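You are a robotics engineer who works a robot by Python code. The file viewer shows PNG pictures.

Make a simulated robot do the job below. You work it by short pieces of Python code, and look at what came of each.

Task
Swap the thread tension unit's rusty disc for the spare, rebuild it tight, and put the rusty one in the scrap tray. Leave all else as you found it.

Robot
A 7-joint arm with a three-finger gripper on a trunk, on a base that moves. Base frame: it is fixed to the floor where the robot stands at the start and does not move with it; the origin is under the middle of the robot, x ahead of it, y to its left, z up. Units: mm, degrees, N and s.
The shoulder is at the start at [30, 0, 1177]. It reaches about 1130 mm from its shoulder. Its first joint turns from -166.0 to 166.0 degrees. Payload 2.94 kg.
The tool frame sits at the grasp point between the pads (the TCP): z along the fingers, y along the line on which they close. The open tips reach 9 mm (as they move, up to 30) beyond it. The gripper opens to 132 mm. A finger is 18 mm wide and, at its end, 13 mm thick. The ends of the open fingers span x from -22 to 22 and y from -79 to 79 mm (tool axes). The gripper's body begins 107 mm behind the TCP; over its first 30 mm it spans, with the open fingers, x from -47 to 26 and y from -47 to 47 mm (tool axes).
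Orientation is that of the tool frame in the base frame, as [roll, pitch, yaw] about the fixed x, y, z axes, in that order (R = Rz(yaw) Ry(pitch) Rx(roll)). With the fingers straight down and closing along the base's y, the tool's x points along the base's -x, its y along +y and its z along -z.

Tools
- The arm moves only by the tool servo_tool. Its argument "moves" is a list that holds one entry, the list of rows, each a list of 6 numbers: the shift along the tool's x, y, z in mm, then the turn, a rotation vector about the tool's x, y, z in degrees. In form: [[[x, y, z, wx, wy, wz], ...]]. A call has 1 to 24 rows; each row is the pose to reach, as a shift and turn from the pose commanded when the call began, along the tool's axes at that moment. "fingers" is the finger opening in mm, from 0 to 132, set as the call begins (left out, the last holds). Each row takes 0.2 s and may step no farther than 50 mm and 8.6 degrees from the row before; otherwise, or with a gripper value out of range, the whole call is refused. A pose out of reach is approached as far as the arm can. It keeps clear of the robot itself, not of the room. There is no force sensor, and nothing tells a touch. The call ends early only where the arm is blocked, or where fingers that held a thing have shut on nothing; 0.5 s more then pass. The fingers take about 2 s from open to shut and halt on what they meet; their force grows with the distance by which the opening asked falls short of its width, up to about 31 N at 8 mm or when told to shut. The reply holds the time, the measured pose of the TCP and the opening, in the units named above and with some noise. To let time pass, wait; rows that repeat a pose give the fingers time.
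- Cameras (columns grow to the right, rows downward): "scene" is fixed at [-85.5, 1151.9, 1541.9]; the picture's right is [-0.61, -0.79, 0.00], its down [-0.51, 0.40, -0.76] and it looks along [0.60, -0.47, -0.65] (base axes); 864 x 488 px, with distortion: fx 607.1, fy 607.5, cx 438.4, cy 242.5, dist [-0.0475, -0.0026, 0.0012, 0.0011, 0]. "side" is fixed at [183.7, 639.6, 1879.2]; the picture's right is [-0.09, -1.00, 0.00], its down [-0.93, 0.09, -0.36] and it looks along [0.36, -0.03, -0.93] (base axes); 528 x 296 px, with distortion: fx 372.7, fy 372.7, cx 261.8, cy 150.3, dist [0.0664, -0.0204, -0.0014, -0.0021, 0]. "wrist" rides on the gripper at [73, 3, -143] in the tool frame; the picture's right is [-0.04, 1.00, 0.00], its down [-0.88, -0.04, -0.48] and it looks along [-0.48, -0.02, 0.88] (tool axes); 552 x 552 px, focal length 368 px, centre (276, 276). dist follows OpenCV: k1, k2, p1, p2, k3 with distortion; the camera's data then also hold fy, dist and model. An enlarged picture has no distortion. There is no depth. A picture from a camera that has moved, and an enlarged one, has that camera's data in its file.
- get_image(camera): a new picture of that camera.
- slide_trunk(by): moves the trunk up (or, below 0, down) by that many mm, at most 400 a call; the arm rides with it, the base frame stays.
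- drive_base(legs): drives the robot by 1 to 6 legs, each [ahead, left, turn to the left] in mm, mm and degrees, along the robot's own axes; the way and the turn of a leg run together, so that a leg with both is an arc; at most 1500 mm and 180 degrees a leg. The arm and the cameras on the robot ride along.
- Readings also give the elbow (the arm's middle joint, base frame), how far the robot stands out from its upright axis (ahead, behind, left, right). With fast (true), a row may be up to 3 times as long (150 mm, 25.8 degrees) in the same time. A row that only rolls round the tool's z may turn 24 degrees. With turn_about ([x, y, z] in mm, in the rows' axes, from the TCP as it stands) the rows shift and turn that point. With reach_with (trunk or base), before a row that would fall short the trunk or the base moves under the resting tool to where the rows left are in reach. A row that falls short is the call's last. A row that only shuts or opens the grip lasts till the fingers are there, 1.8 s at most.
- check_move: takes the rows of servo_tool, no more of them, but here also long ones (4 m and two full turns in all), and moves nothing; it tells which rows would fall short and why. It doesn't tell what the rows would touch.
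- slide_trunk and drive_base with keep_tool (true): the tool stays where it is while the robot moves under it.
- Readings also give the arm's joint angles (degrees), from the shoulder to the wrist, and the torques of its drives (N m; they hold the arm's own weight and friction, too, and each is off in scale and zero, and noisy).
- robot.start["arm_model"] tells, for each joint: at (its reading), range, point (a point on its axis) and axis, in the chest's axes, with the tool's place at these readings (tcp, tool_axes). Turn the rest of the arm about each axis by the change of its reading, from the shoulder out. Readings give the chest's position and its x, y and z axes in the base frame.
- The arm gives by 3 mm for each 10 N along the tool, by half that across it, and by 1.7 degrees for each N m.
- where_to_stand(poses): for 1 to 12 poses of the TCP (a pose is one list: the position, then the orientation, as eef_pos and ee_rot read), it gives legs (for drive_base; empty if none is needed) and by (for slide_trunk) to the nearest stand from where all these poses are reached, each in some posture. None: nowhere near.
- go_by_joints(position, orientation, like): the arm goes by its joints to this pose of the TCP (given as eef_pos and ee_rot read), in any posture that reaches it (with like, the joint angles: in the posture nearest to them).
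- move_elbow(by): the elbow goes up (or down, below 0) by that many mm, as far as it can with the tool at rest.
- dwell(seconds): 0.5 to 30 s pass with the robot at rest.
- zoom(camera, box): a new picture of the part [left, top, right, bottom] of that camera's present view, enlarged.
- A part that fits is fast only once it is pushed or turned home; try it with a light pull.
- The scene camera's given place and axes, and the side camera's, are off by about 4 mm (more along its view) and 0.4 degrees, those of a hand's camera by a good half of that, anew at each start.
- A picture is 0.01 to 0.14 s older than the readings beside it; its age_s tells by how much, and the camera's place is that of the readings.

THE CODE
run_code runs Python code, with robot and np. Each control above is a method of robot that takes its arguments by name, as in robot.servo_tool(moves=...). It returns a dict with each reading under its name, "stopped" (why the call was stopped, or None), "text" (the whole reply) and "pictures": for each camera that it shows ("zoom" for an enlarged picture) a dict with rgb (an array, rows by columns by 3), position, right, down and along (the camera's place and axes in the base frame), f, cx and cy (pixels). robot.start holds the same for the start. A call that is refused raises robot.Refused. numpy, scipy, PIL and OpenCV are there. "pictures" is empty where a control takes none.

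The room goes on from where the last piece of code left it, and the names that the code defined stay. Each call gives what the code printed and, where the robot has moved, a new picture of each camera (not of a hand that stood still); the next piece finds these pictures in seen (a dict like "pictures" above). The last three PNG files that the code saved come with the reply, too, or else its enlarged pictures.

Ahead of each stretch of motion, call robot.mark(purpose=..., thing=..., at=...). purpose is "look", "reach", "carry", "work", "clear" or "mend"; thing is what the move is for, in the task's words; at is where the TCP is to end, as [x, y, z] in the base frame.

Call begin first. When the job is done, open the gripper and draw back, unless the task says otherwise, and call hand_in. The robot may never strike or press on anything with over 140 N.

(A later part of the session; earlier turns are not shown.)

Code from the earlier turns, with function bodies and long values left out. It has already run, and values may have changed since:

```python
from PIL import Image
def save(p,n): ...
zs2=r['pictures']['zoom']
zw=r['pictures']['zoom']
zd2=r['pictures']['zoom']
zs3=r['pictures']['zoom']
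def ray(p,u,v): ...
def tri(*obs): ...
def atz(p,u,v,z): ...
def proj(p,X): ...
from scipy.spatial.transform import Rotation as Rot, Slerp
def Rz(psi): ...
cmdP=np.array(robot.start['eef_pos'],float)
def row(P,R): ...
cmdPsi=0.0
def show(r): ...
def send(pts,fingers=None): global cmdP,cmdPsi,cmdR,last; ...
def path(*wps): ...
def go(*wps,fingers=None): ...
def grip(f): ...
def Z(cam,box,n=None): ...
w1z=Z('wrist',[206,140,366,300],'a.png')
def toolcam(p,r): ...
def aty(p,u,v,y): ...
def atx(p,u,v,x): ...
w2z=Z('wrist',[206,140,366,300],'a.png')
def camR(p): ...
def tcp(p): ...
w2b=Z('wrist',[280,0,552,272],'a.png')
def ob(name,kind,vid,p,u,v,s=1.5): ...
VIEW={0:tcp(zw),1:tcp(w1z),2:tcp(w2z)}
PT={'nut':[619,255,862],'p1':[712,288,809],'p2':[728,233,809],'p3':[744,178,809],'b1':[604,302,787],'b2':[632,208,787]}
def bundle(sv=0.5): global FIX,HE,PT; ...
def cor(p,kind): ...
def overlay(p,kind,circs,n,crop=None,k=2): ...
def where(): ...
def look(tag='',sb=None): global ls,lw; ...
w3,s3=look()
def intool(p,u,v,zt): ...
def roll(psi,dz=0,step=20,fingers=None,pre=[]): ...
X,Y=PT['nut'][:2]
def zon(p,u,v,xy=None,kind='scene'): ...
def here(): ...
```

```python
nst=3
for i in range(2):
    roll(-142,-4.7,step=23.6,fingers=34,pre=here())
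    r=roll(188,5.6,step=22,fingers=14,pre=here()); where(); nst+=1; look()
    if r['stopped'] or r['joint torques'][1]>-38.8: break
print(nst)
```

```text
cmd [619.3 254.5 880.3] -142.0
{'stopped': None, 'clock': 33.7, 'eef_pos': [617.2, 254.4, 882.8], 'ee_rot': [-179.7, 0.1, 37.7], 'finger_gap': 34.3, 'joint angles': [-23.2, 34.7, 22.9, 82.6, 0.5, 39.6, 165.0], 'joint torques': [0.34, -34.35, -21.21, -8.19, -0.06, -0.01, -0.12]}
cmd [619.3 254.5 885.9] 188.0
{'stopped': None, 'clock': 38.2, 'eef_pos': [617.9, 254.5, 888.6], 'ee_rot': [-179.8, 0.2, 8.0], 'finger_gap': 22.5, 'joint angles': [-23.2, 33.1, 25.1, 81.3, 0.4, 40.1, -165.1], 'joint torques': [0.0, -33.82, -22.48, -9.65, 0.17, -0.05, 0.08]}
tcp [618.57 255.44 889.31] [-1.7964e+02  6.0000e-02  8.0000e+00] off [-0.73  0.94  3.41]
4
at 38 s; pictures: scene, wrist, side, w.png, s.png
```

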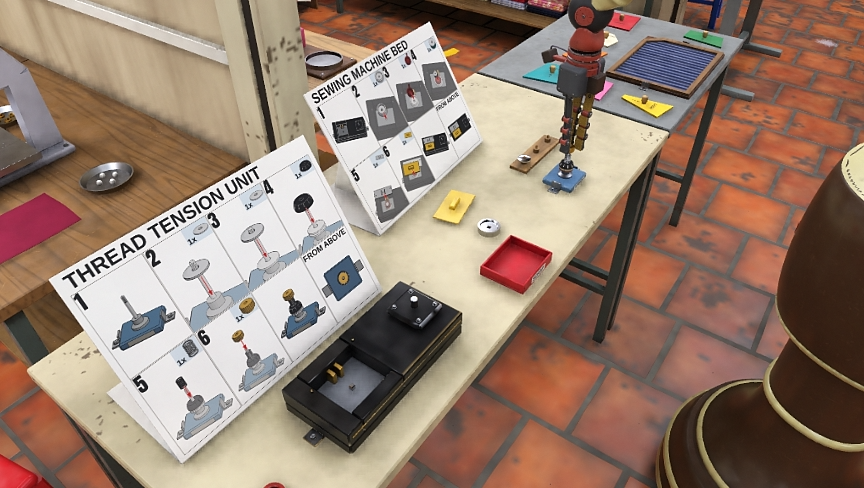

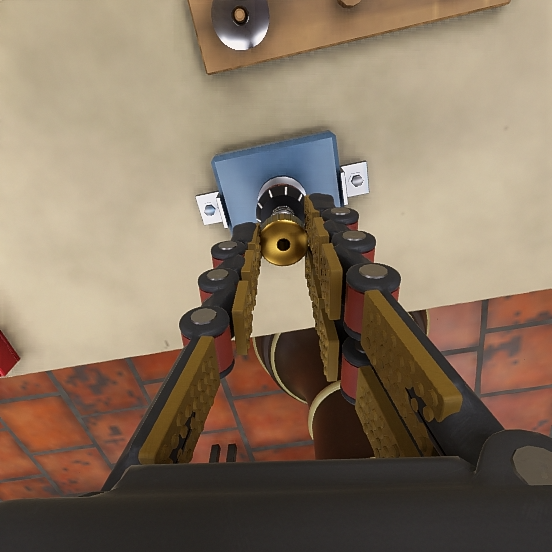

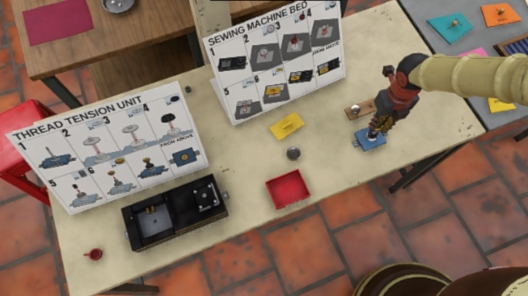

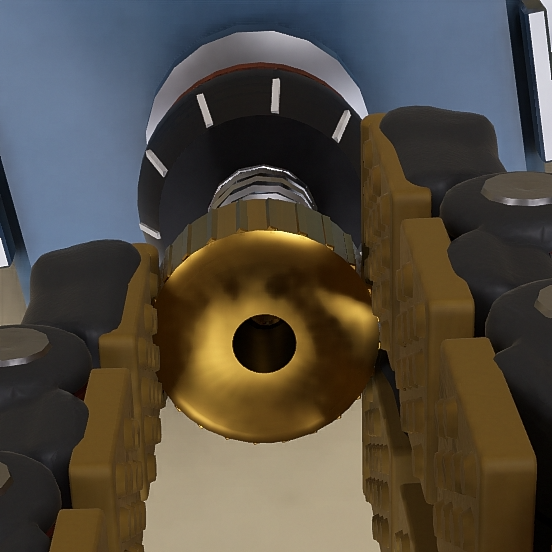

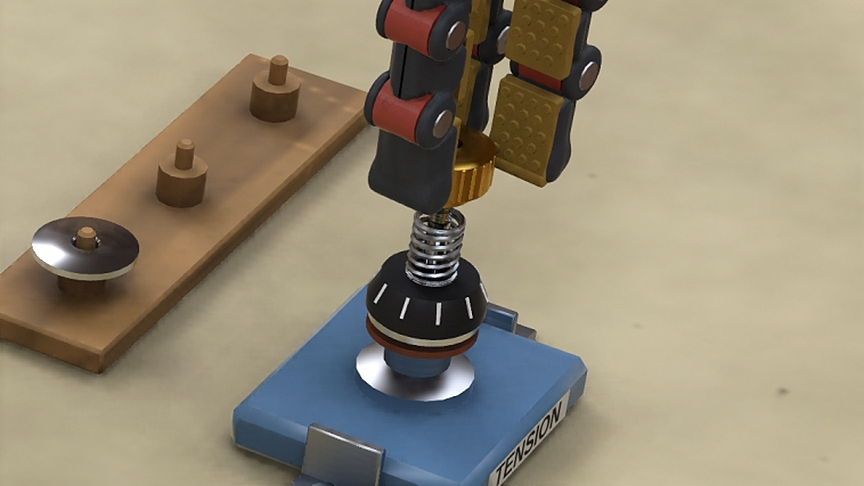

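```python
wn=lw
print(tri((cor(zs2,'scene'),799,295),(cor(zw,'wrist'),85,41),(cor(w2b,'wrist'),376,479),(cor(zd2,'side'),457,245)))
print(tri((cor(zs2,'scene'),653,229),(cor(zw,'wrist'),99,162)))
c=cor(zs3,'scene')
for n,u,v in[('yellow',352,66),('yellow',285,180),('bobbin',407,205),('edge',864,140),('edge',612,486)]: print(n,atz(c,u,v,782).round())
print('nut bottom (boss) at start',zon(zs2,340+1/3*350,30+320/3,(X-0.617*7,Y+0.787*7)), 'knurl bottom',zon(zs2,340+1/3*350,30+305/3,(X-0.617*12,Y+0.787*12)))
p=Z('scene',[547,138,587,178],'a.png')
```

```text
(array([606.1, 136.3, 753.5]), [19.5, 39.8, 75.4, 29.5])
(array([613.5, 167.1, 780. ]), [0.2, 0.2])
yellow [691. 450. 782.]
yellow [639. 538. 782.]
bobbin [587. 503. 782.]
edge [486. 286. 782.]
edge [390. 559. 782.]
nut bottom (boss) at start [614.26 259.94 846.01] knurl bottom [611.34 264.01 850.59]
at 38 s; pictures: a.png
```

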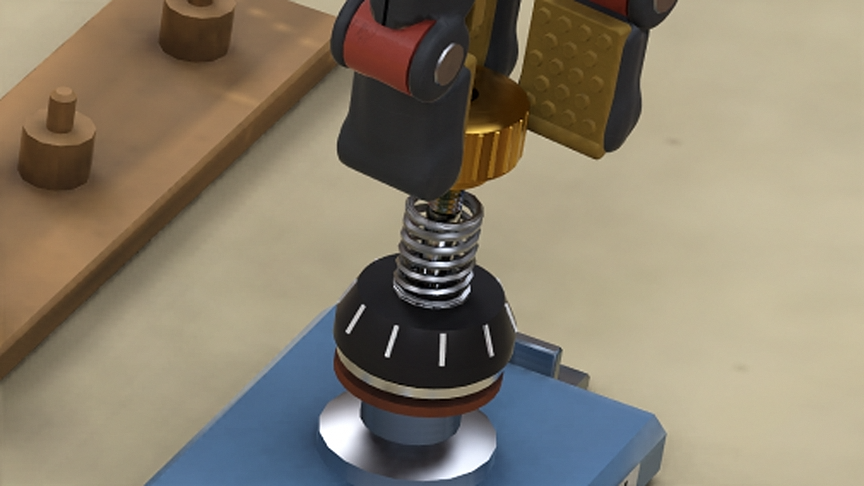

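```python
print(tri((cor(zs2,'scene'),799,295),(cor(zw,'wrist'),85,41),(cor(zd2,'side'),457,245)))
def sbox(P,h=30):
    p=seen['scene'];d=np.array(P,float)-p['position'];x=d@p['right']/(d@p['along']);y=d@p['down']/(d@p['along']);k=1-0.0475*(x*x+y*y)
    u=438.4+607.1*x*k;v=242.5+607.5*y*k;return [u-h,v-h,u+h,v+h]
robot.mark(purpose='carry',thing='thumb nut',at=[585,365,812])
go((cmdP+[0,0,16],None,8),([606,295,898],165,15),([587,358,855],132,22),([585,365,815],128,14)); where()
w10,s10=look(sb=sbox([585,365,800]))
p=Z('scene',[547,138,587,178],'a.png');sp0=p
```

```text
(array([566.6, 160.3, 780.4]), [0.3, 0.2, 0.5])
cmd [585. 365. 815.] 128.0
{'stopped': None, 'clock': 41.3, 'eef_pos': [584.4, 364.7, 818.1], 'ee_rot': [-179.7, 0.2, -51.7], 'finger_gap': 22.5, 'joint angles': [-33.3, 41.5, 26.0, 75.1, 0.4, 36.8, -95.2], 'joint torques': [0.56, -35.21, -21.99, -7.98, -0.05, 0.04, 0.05]}
tcp [583.15 367.82 817.82] [-1.7957e+02  1.5000e-01 -5.1810e+01] off [-1.85  2.82  2.82]
at 41 s; pictures: scene, wrist, side, w.png, s.png, a.png
```

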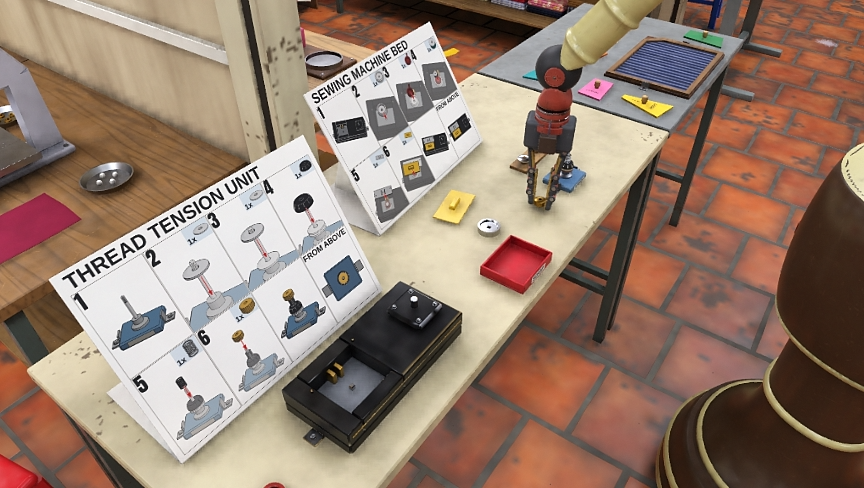

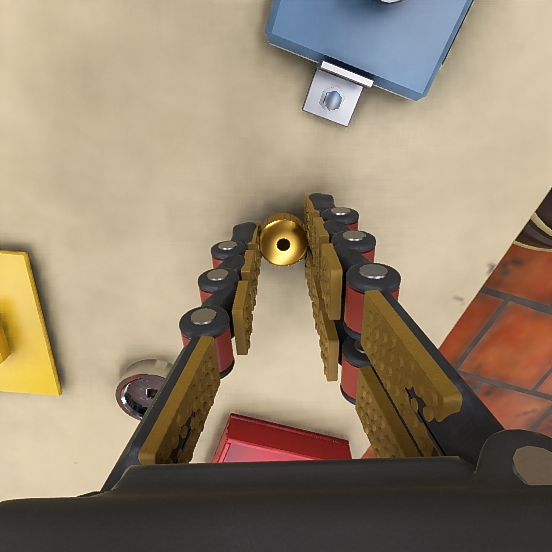

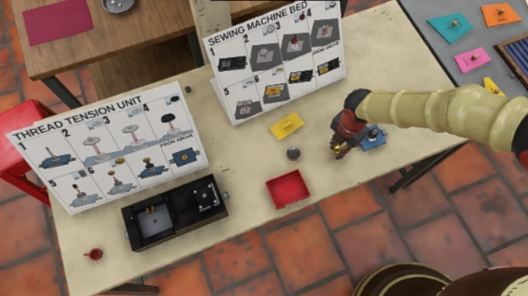

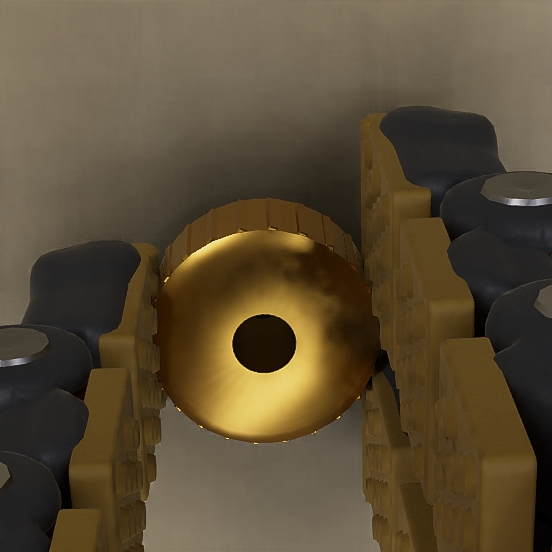

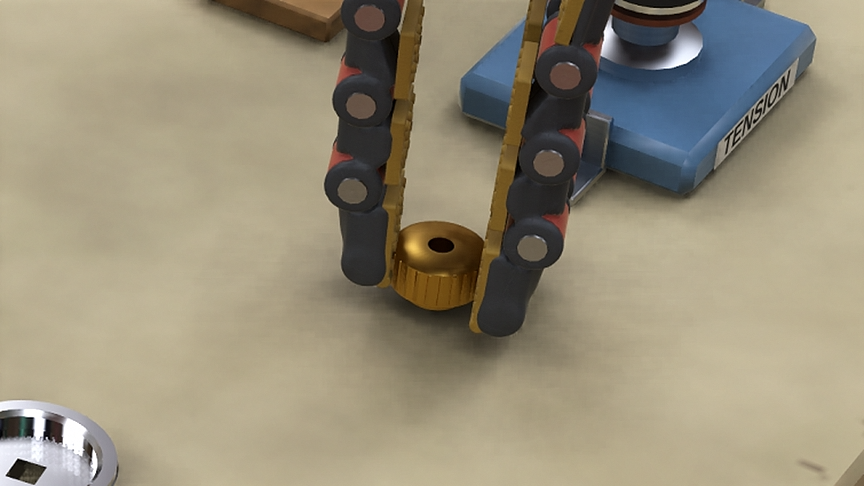

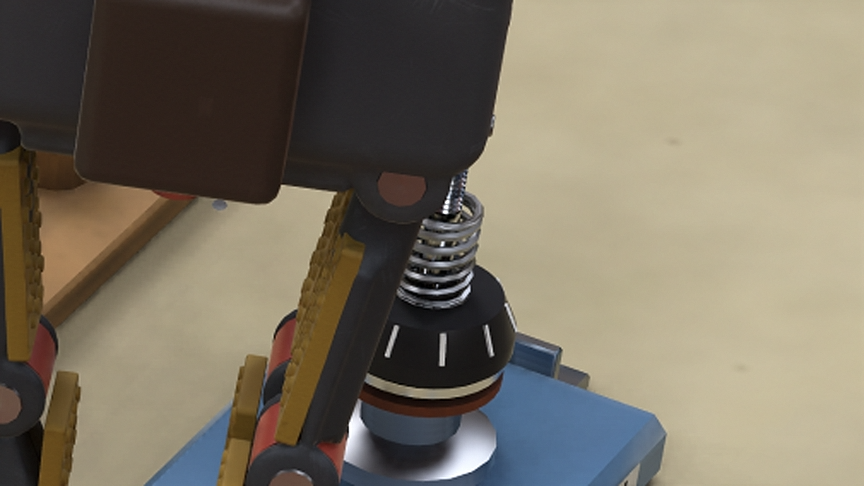

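```python
N,e=tri((cor(w10,'wrist'),264.5,343.5),(cor(s10,'scene'),440,244));print(N,e)
wb=Z('wrist',[272,40,392,160],'b.png'); print(proj(cor(wb,'wrist'),PT['b1']))
N2=zon(s10,440,244,N[:2]);x,y,z=N2
overlay(s10,'scene',[(x,y,z,3.3),(x,y,z-11,12),(x,y,z-15,7)],'a.png',crop=[350,200,530,350],k=5)
```

```text
[584.1 366.9 799.9] [0.1, 0.1]
[282.40990657 252.95177264]
at 41 s; pictures: b.png, a.png
```

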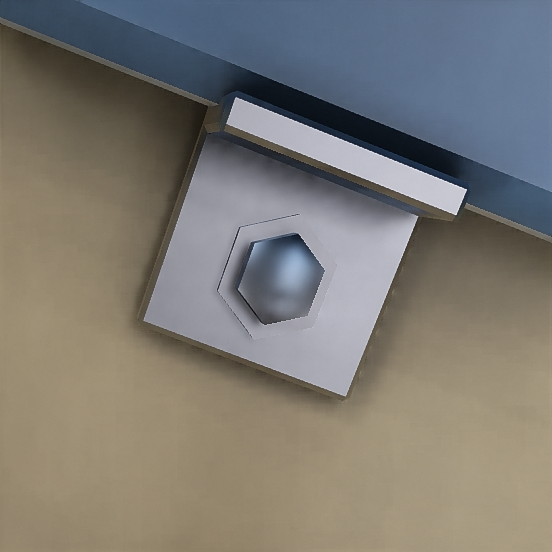

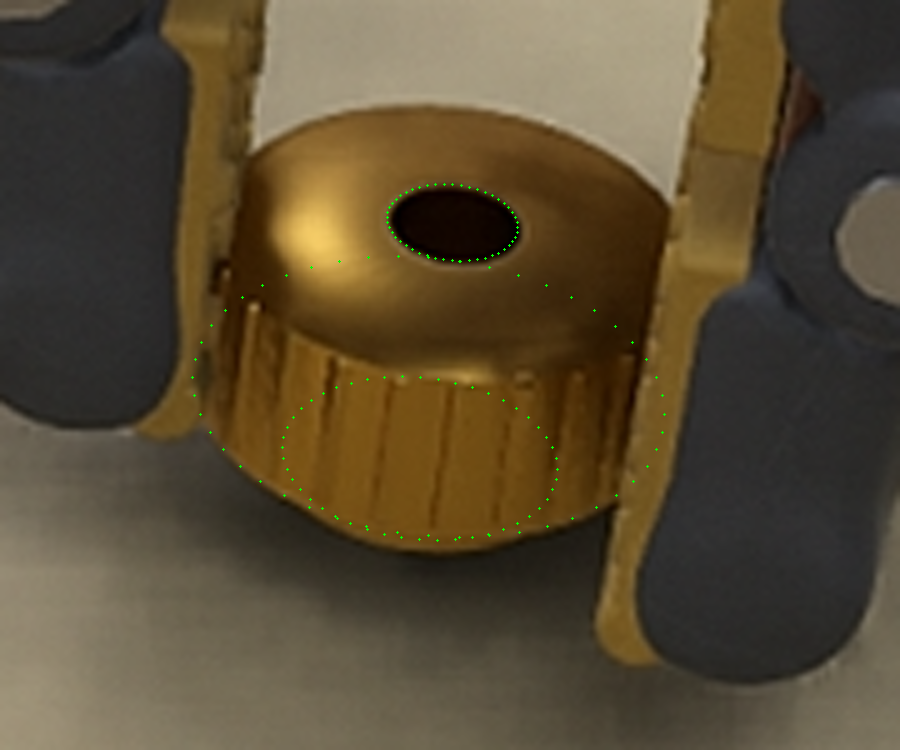

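```python
VIEW[4]=tcp(w10); PT['n1']=N
ob('n1','wrist',4,w10,264.5,343.5);ob('n1','scene',None,s10,440.3,244.5);ob('b1','wrist',4,wb,282,275,4)
s=bundle(1.0)
def vpose(v):
    j=list(VIEW).index(v);return VIEW[v][0]+s.x[21+6*j:24+6*j],Rot.from_rotvec(s.x[24+6*j:27+6*j],degrees=True)*VIEW[v][1]
P,R=vpose(4);print(P,R.inv().apply(PT['n1']-P))
print(tri((cor(zs2,'scene'),799,295),(cor(zw,'wrist'),85,41),(cor(zd2,'side'),457,245)))
```

```text
cost 10.668773456457851 62 he [-1.02 -3.61  0.05 -0.19 -0.1  -0.07] [0.72 0.55 2.35 0.16 0.16 0.16] 
scene [-0.78  0.02 -0.45 -0.06 -0.11 -0.29] side [-1.57  1.71  0.61  0.03 -0.    0.17] g,zt,h [22.42 29.41  8.83] [0.18 2.59 0.23]
view 0 [-0.22  0.39 -0.02  0.03  0.01  0.01]
view 1 [ 0.53 -0.31 -0.07  0.   -0.02 -0.03]
view 2 [-0.85 -0.1   0.72 -0.    0.02  0.02]
view 3 [-0.03  0.56 -0.62  0.01  0.02  0.01]
view 4 [ 0.71 -0.65 -0.02 -0.   -0.    0.  ]
nut [618.88 255.04 860.95] [0.52 0.55 2.65]
p1 [715.26 286.78 804.63] [0.73 0.61 2.92]
p2 [732.27 231.14 804.86] [0.78 0.7  2.96]
p3 [749.45 175.39 804.66] [0.87 0.87 2.97]
b1 [604.01 303.9  787.02] [0.57 0.55 2.8 ]
b2 [634.43 205.81 785.12] [0.77 0.71 3.02]
n1 [584.47 366.48 798.36] [0.67 0.74 2.64]
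[583.85830311 367.16569783 817.79197037] [ 0.97010574  0.08846502 19.43113991]
(array([566.6, 160.3, 779.5]), [0.3, 0.2, 0.5])
at 41 s; pictures: none, as the robot has not moved
```

```python
X,Y=PT['nut'][:2]
go((cmdP+[0,0,-4],None,2)); where(); w11,s11=look(sb=sbox([585,365,800]))
print('spring top',zon(sp0,444,209),'spring bottom',zon(sp0,432,309,(X-0.617*7,Y+0.787*7)))
```

```text
cmd [585. 365. 811.] 128.0
{'stopped': None, 'clock': 42.0, 'eef_pos': [583.2, 364.1, 815.1], 'ee_rot': [-179.8, 0.2, -51.8], 'finger_gap': 22.5, 'joint angles': [-33.3, 41.9, 26.0, 74.8, 0.3, 36.8, -95.1], 'joint torques': [0.36, -35.17, -20.74, -7.43, 0.04, -0.02, -0.08]}
tcp [584.26 365.6  815.07] [-179.73    0.27  -51.92] off [-0.74  0.6   4.07]
spring top [618.98 255.12 844.99] spring bottom [614.04 260.14 828.63]
at 42 s; pictures: scene, wrist, side, w.png, s.png
```

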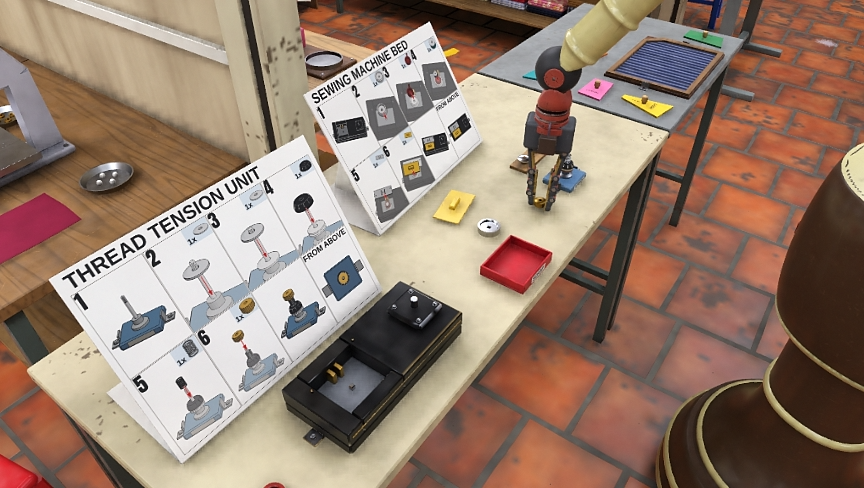

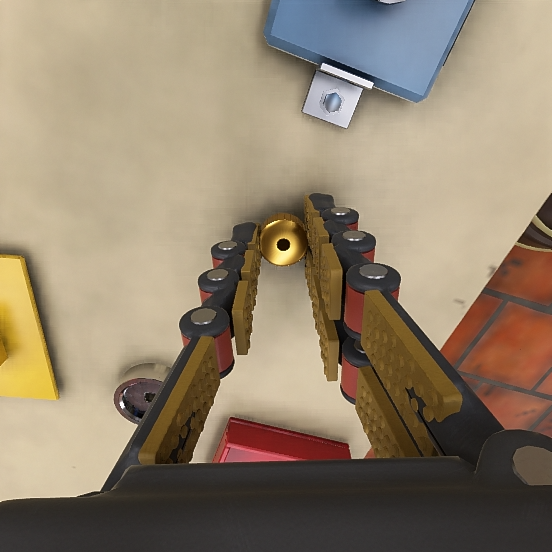

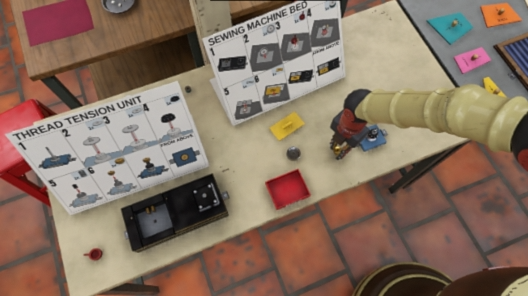

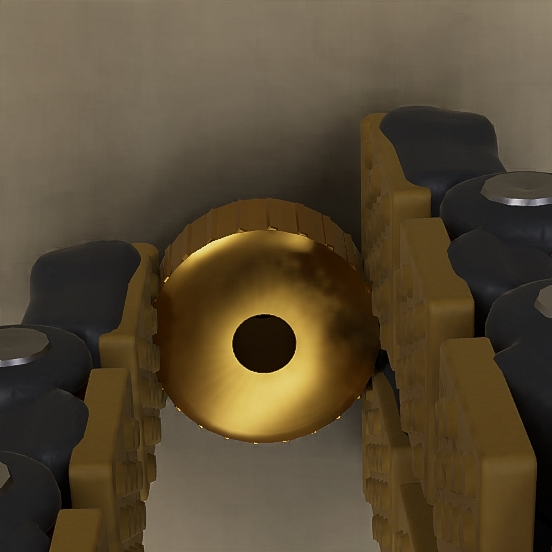

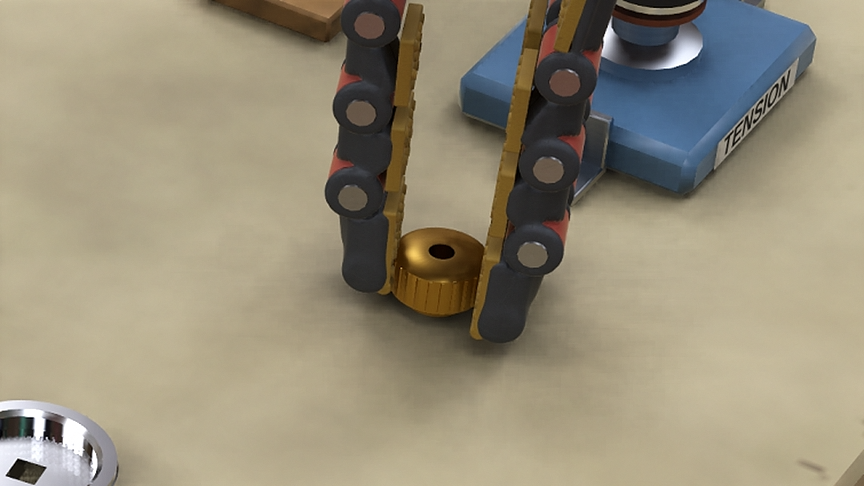

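```python
NUTCMD=cmdP.copy()
robot.mark(purpose='clear',thing='thumb nut',at=[585,365,850])
grip(33); w12,s12=look('1',sb=sbox([585,365,800]))
robot.mark(purpose='reach',thing='spring of the tension unit',at=[619,255,863])
go((cmdP+[0,0,35],None,18),([598,325,892],128,35),([617,263,903],128,35),([619.5,254.5,893],128,20),([619.5,254.5,860.5],128,12)); where()
w13,s13=look()
```

```text
cmd [585. 365. 811.] 128.0
{'stopped': None, 'clock': 42.9, 'eef_pos': [584.1, 365.2, 813.7], 'ee_rot': [-179.8, 0.0, -51.9], 'finger_gap': 32.4, 'joint angles': [-33.3, 43.1, 23.6, 76.3, 0.3, 36.4, -95.1], 'joint torques': [0.53, -36.82, -21.67, -7.28, 0.03, 0.05, 0.08]}
cmd [619.5 254.5 860.5] 128.0
{'stopped': None, 'clock': 45.3, 'eef_pos': [618.9, 253.9, 862.0], 'ee_rot': [-179.9, 0.0, -51.8], 'finger_gap': 32.4, 'joint angles': [-23.2, 35.9, 24.5, 81.5, 0.3, 37.8, -105.2], 'joint torques': [0.57, -34.51, -20.77, -7.34, -0.02, 0.05, 0.07]}
tcp [619.12 255.74 862.63] [-1.7986e+02  1.7000e-01 -5.1700e+01] off [-0.38  1.24  2.13]
at 45 s; pictures: scene, wrist, side, s1.png, w.png, s.png
```

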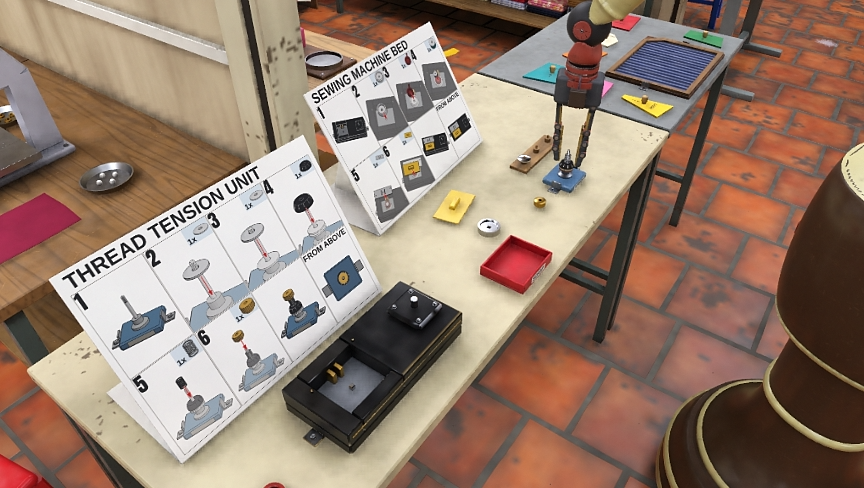

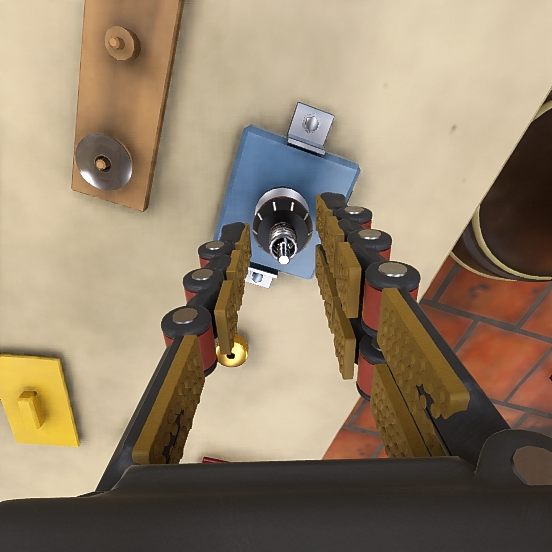

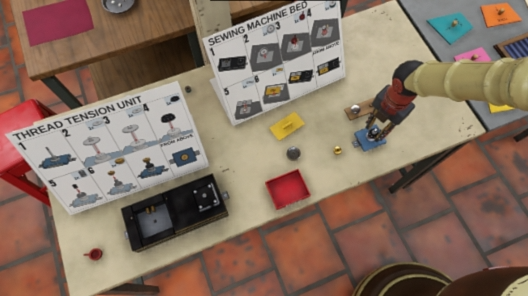

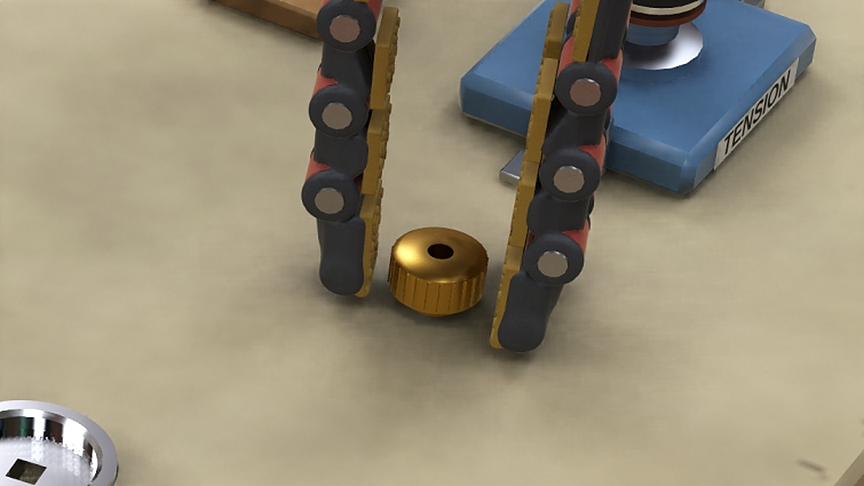

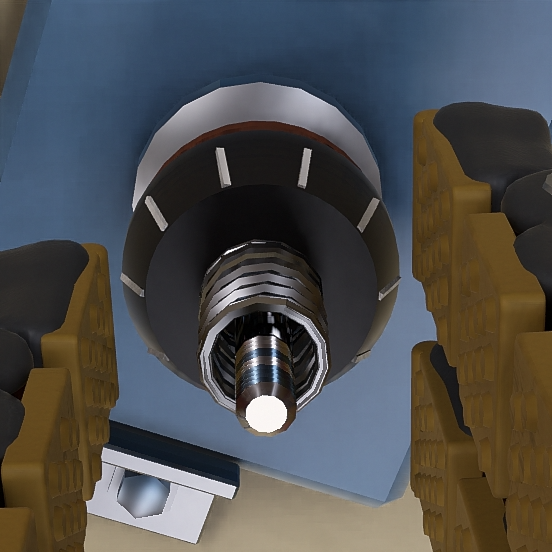

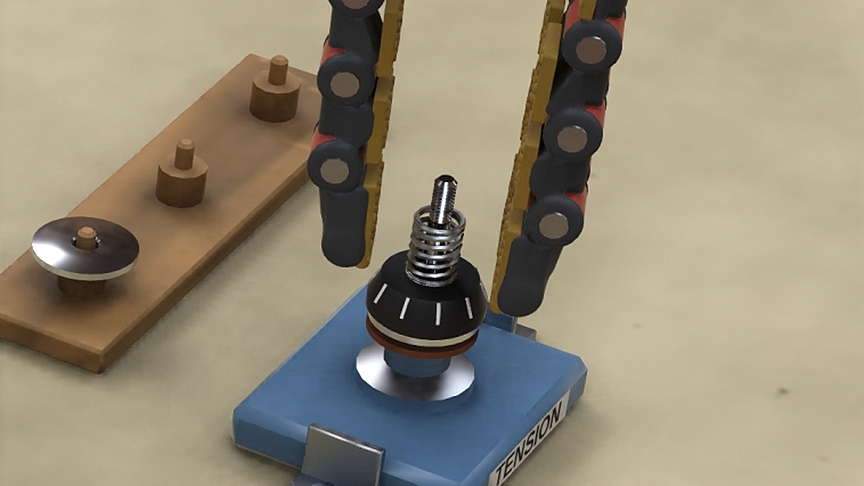

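```python
w13b=Z('wrist',[30,15,210,195],'a.png')
print(proj(cor(w13b,'wrist'),[PT['p1'],PT['p2']]))
print('post top',zon(s13,446,179),tri((cor(w13,'wrist'),266,413.5),(cor(s13,'scene'),446,179)))
robot.mark(purpose='reach',thing='spring of the tension unit',at=[619,255,863])
grip(8); where(); w14,s14=look()
```

```text
[[221.87054839 453.68878447]
 [263.1352903   77.75603122]]
post top [619.08 255.2  857.82] (array([619.1, 255.6, 858. ]), [0.2, 0.2])
cmd [619.5 254.5 860.5] 128.0
{'stopped': None, 'clock': 46.8, 'eef_pos': [617.3, 254.0, 863.1], 'ee_rot': [179.9, 0.1, -51.8], 'finger_gap': 11.5, 'joint angles': [-23.3, 35.9, 24.4, 81.5, 0.2, 37.9, -105.0], 'joint torques': [0.69, -33.9, -21.23, -7.38, 0.15, 0.04, 0.03]}
tcp [617.52 255.01 863.04] [179.95   0.19 -51.88] off [-1.98  0.51  2.54]
at 47 s; pictures: scene, wrist, side, a.png, w.png, s.png
```

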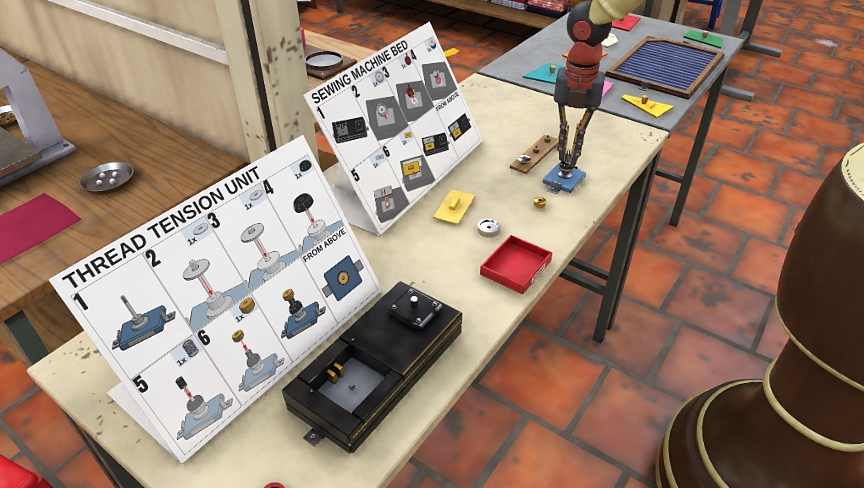

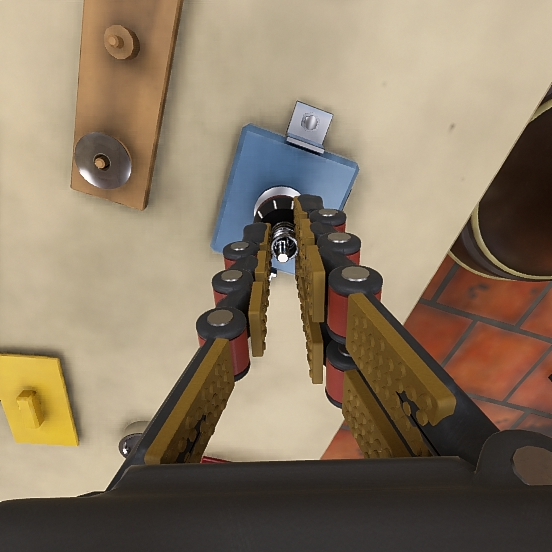

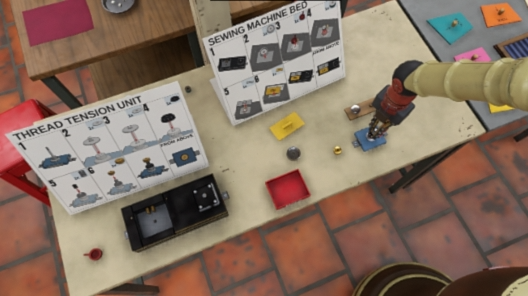

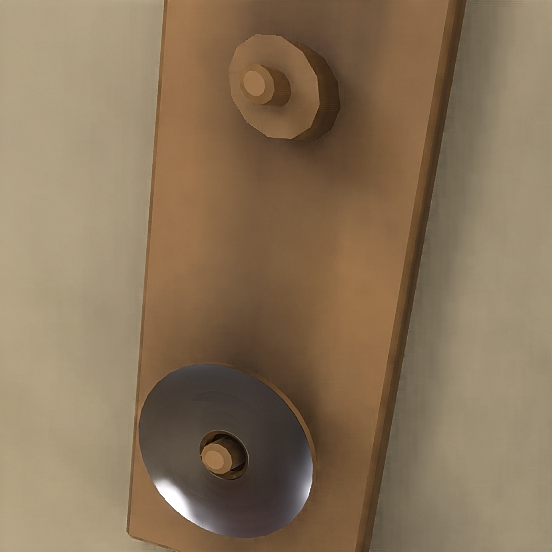

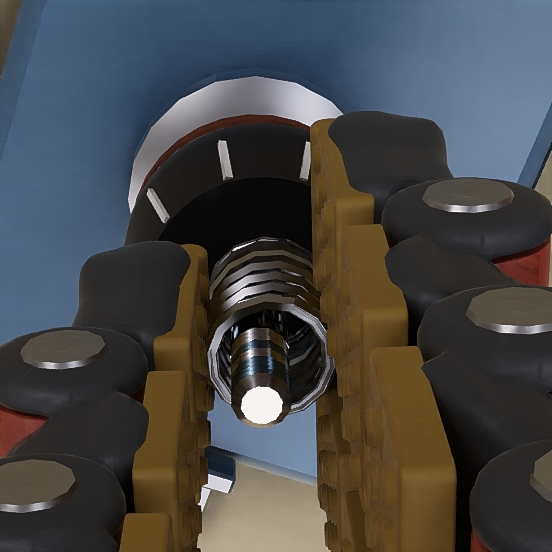

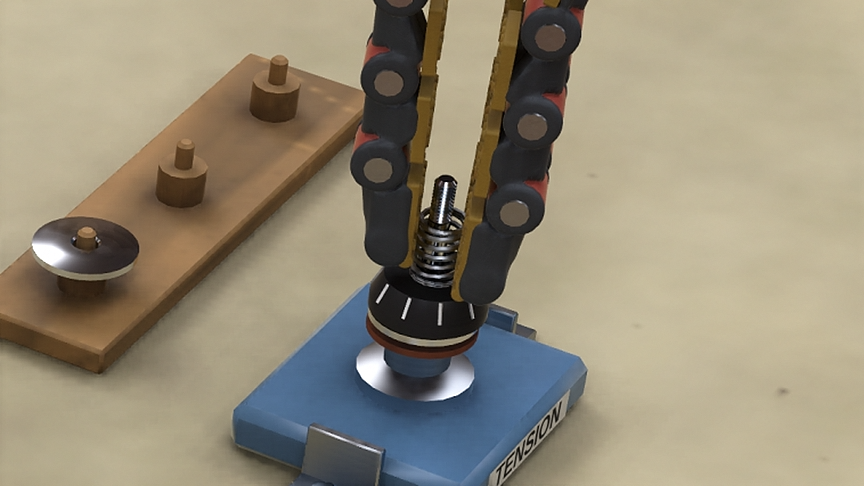

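```python
VIEW[5]=tcp(w13); PT['post']=np.array([619.1,255.3,858.])
ob('post','wrist',5,w13,266,413.5);ob('post','scene',None,s13,446,179);ob('p1','wrist',5,w13b,213,459);ob('p2','wrist',5,w13b,254,83);ob('b1','wrist',5,w13,143,497,4)
ob('post','wrist',2,w2z,268,279.5);ob('post','wrist',3,w3,267.5,336.5);ob('post','wrist',1,w1z,252,246.5)
s=bundle(1.0)
robot.mark(purpose='carry',thing='spring',at=[648,365,814])
go((cmdP+[0,0,12],None,6),(cmdP+[0,0,42],None,15),([630,297,900],128,25),([646,357,858],128,26),([648,365,820],128,16),([648,365,811.3],128,4)); where()
w15,s15=look(sb=sbox([648,365,800]))
```

```text
cost 13.100819843985475 75 he [-0.92 -3.79 -0.27 -0.2  -0.04 -0.02] [0.69 0.47 2.34 0.15 0.14 0.16] 
scene [-1.6  -0.25 -1.28  0.03 -0.16 -0.19] side [-1.65  1.72  0.61  0.06 -0.    0.17] g,zt,h [22.42 28.96  8.83] [0.17 2.56 0.23]
view 0 [-0.07  0.57  0.17  0.04  0.    0.01]
view 1 [ 0.59 -0.28  0.01  0.   -0.03 -0.03]
view 2 [-0.79  0.01  0.78  0.02  0.03  0.04]
view 3 [ 0.07  0.64 -0.59  0.03  0.03  0.03]
view 4 [ 0.83 -0.5  -0.01 -0.   -0.    0.  ]
view 5 [-0.42 -0.54 -0.31 -0.03  0.02 -0.05]
nut [619.   255.16 861.37] [0.47 0.49 2.58]
p1 [715.24 286.96 805.96] [0.68 0.56 2.75]
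p2 [732.19 231.51 806.1 ] [0.72 0.63 2.79]
p3 [749.45 175.72 805.63] [0.82 0.83 2.85]
b1 [604.15 304.   787.6 ] [0.51 0.5  2.73]
b2 [634.47 206.18 786.18] [0.73 0.66 2.91]
n1 [584.68 366.52 798.89] [0.62 0.7  2.59]
post [618.91 255.08 858.27] [0.46 0.47 2.58]
cmd [648.  365.  811.3] 128.0
{'stopped': None, 'clock': 50.1, 'eef_pos': [647.8, 365.1, 814.6], 'ee_rot': [179.9, 0.1, -51.8], 'finger_gap': 11.5, 'joint angles': [-30.5, 50.0, 20.2, 66.2, 0.2, 43.3, -97.8], 'joint torques': [1.39, -37.59, -22.24, -9.1, 0.09, -0.01, -0.04]}
tcp [648.32 366.32 815.13] [179.95   0.18 -51.78] off [0.32 1.32 3.83]
at 50 s; pictures: scene, wrist, side, w.png, s.png
```

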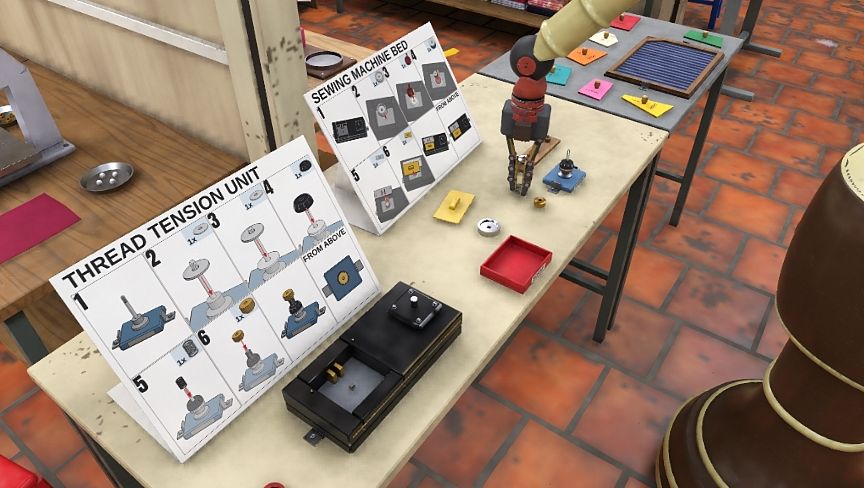

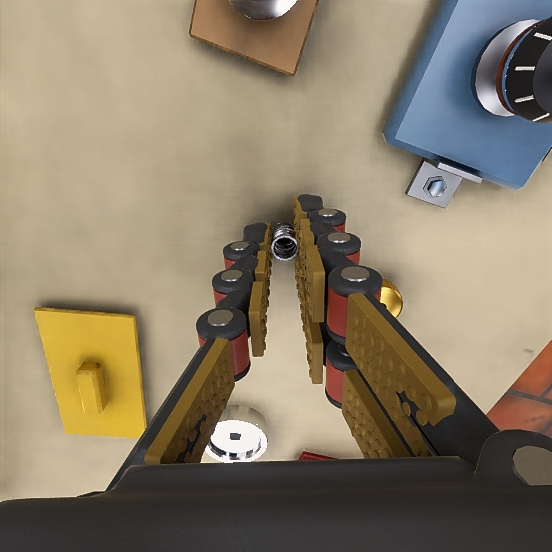

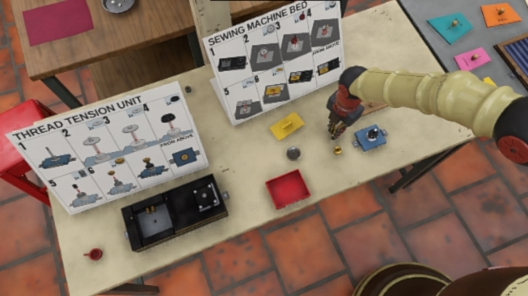

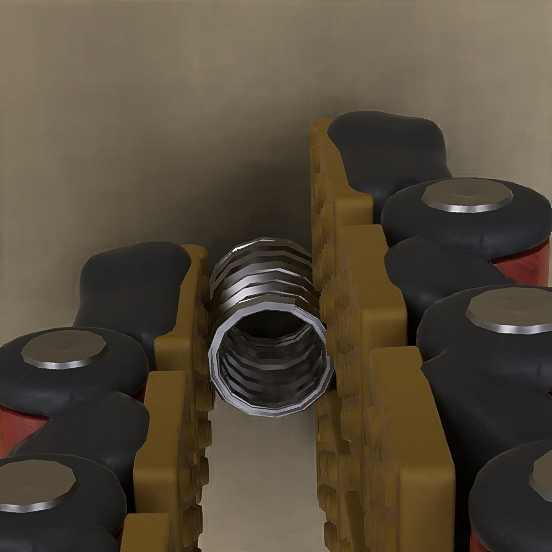

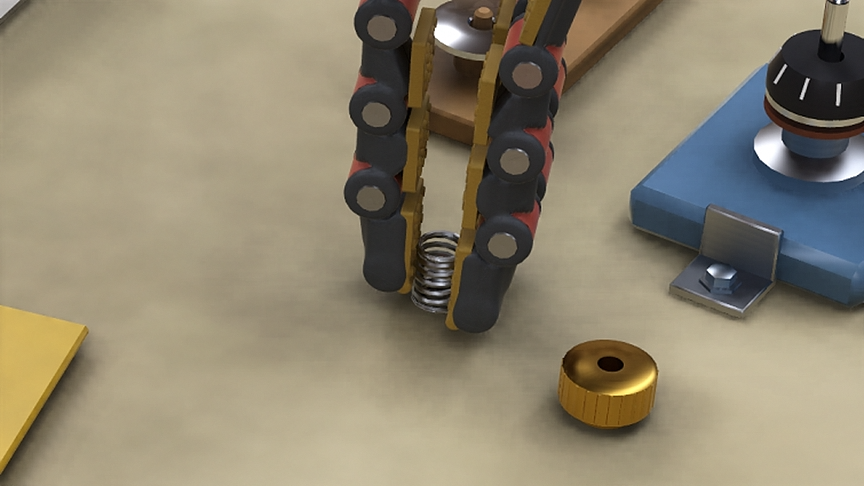

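```python
X,Y=PT['post'][:2]
print(tri((cor(w15,'wrist'),271,360),(cor(s15,'scene'),440,243.5)), 'on post',tri((cor(w14,'wrist'),271,360),(cor(s14,'scene'),442,217)))
print('table',tri((cor(zs2,'scene'),799,295),(cor(zw,'wrist'),85,41),(cor(zd2,'side'),457,245)),'dial top',zon(sp0,432,309,(X-0.617*7,Y+0.787*7)))
sd=Z('scene',[547,145,587,185])
overlay(sd,'scene',[(X,Y,829.3,12.5),(X,Y,818.8,15.7),(X,Y,815.5,15),(X,Y,811.5,15)],'a.png',crop=[310,60,560,380],k=3)
Image.fromarray(np.clip((sd['rgb'][150:350,310:560]/255.)**0.5*255,0,255).astype('uint8')).resize((1000,800),Image.BICUBIC).save('b.png')
```

```text
(array([648.1, 365.8, 798.7]), [0.2, 0.2]) on post (array([617.8, 254.7, 847. ]), [0.8, 0.8])
table (array([566.7, 160.5, 780. ]), [0.3, 0.2, 0.5]) dial top [614.13 260.24 829.18]
at 50 s; pictures: a.png, b.png
```

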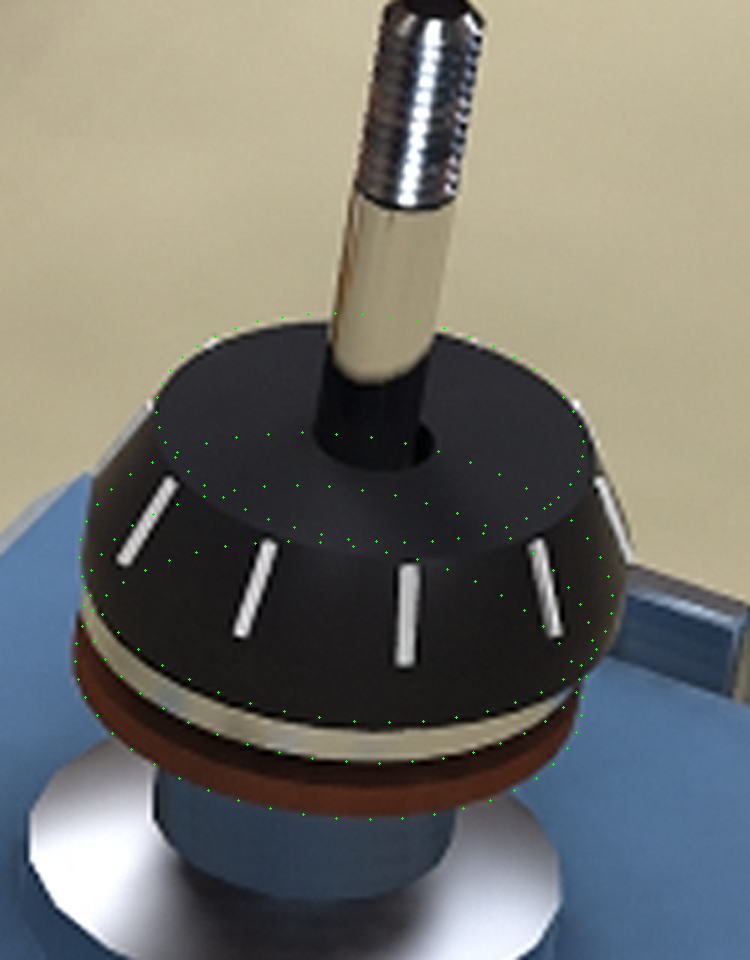

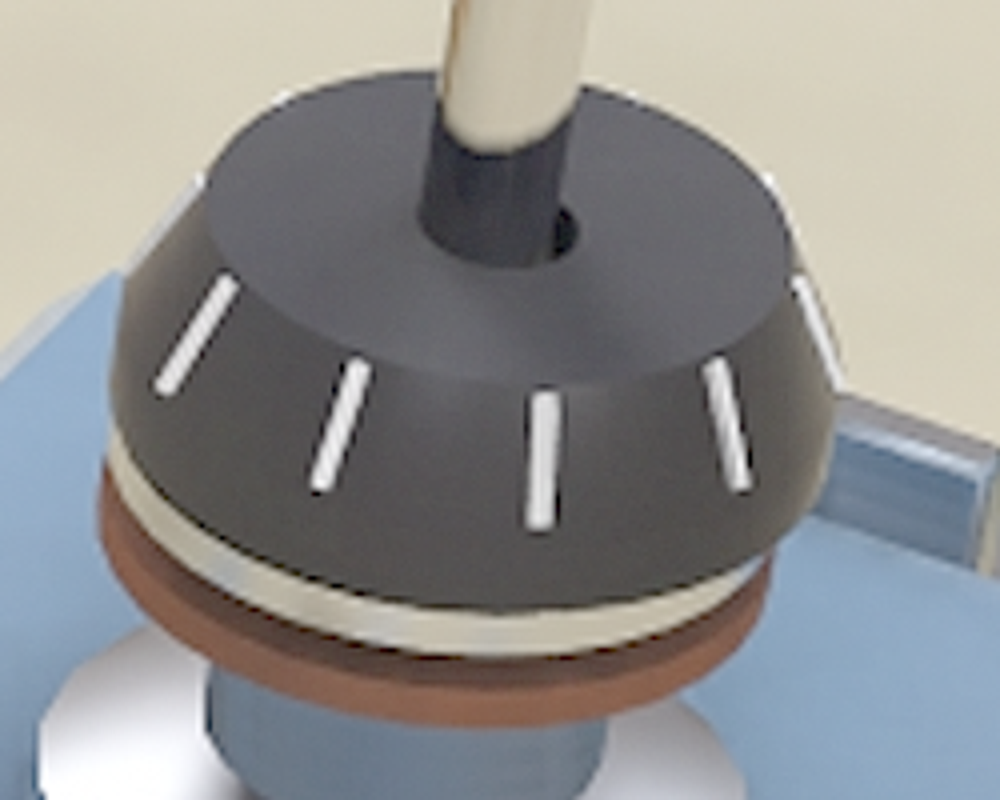

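```python
go((cmdP+[0,0,-1],None,2)); SPRCMD=cmdP.copy()
robot.mark(purpose='clear',thing='spring',at=[648,365,850])
grip(24); w16,s16=look('1',sb=sbox([648,365,800]))
robot.mark(purpose='reach',thing='dial of the tension unit',at=[619,255,848])
go((cmdP+[0,0,30],None,15),([638,325,890],128,35),([621,262,903],128,35),([619.5,254.5,893],128,20),([619.5,254.5,852],128,14),([619.5,254.5,845.8],128,7),fingers=41); where()
w17,s17=look()
```

```text
cmd [648.  365.  810.3] 128.0
{'stopped': None, 'clock': 50.5, 'eef_pos': [647.7, 364.9, 814.6], 'ee_rot': [180.0, 0.1, -51.9], 'finger_gap': 11.5, 'joint angles': [-30.5, 49.9, 20.3, 66.3, 0.2, 43.2, -97.8], 'joint torques': [-0.91, -36.95, -21.07, -7.59, 0.11, 0.22, 0.07]}
cmd [648.  365.  810.3] 128.0
{'stopped': None, 'clock': 51.5, 'eef_pos': [646.6, 364.9, 813.1], 'ee_rot': [179.9, 0.1, -51.9], 'finger_gap': 23.8, 'joint angles': [-30.5, 49.9, 20.3, 66.3, 0.2, 43.1, -97.8], 'joint torques': [0.32, -38.06, -22.49, -8.56, -0.08, 0.14, 0.08]}
cmd [619.5 254.5 845.8] 128.0
{'stopped': None, 'clock': 54.2, 'eef_pos': [617.9, 254.7, 848.9], 'ee_rot': [-179.8, 0.1, -51.9], 'finger_gap': 40.9, 'joint angles': [-23.3, 36.5, 25.9, 80.4, 0.3, 36.8, -105.1], 'joint torques': [-0.29, -34.38, -21.07, -7.28, -0.02, -0.03, 0.05]}
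tcp [619.12 254.63 849.25] [-179.67    0.18  -51.82] off [-0.38  0.13  3.45]
at 54 s; pictures: scene, wrist, side, s1.png, w.png, s.png
```

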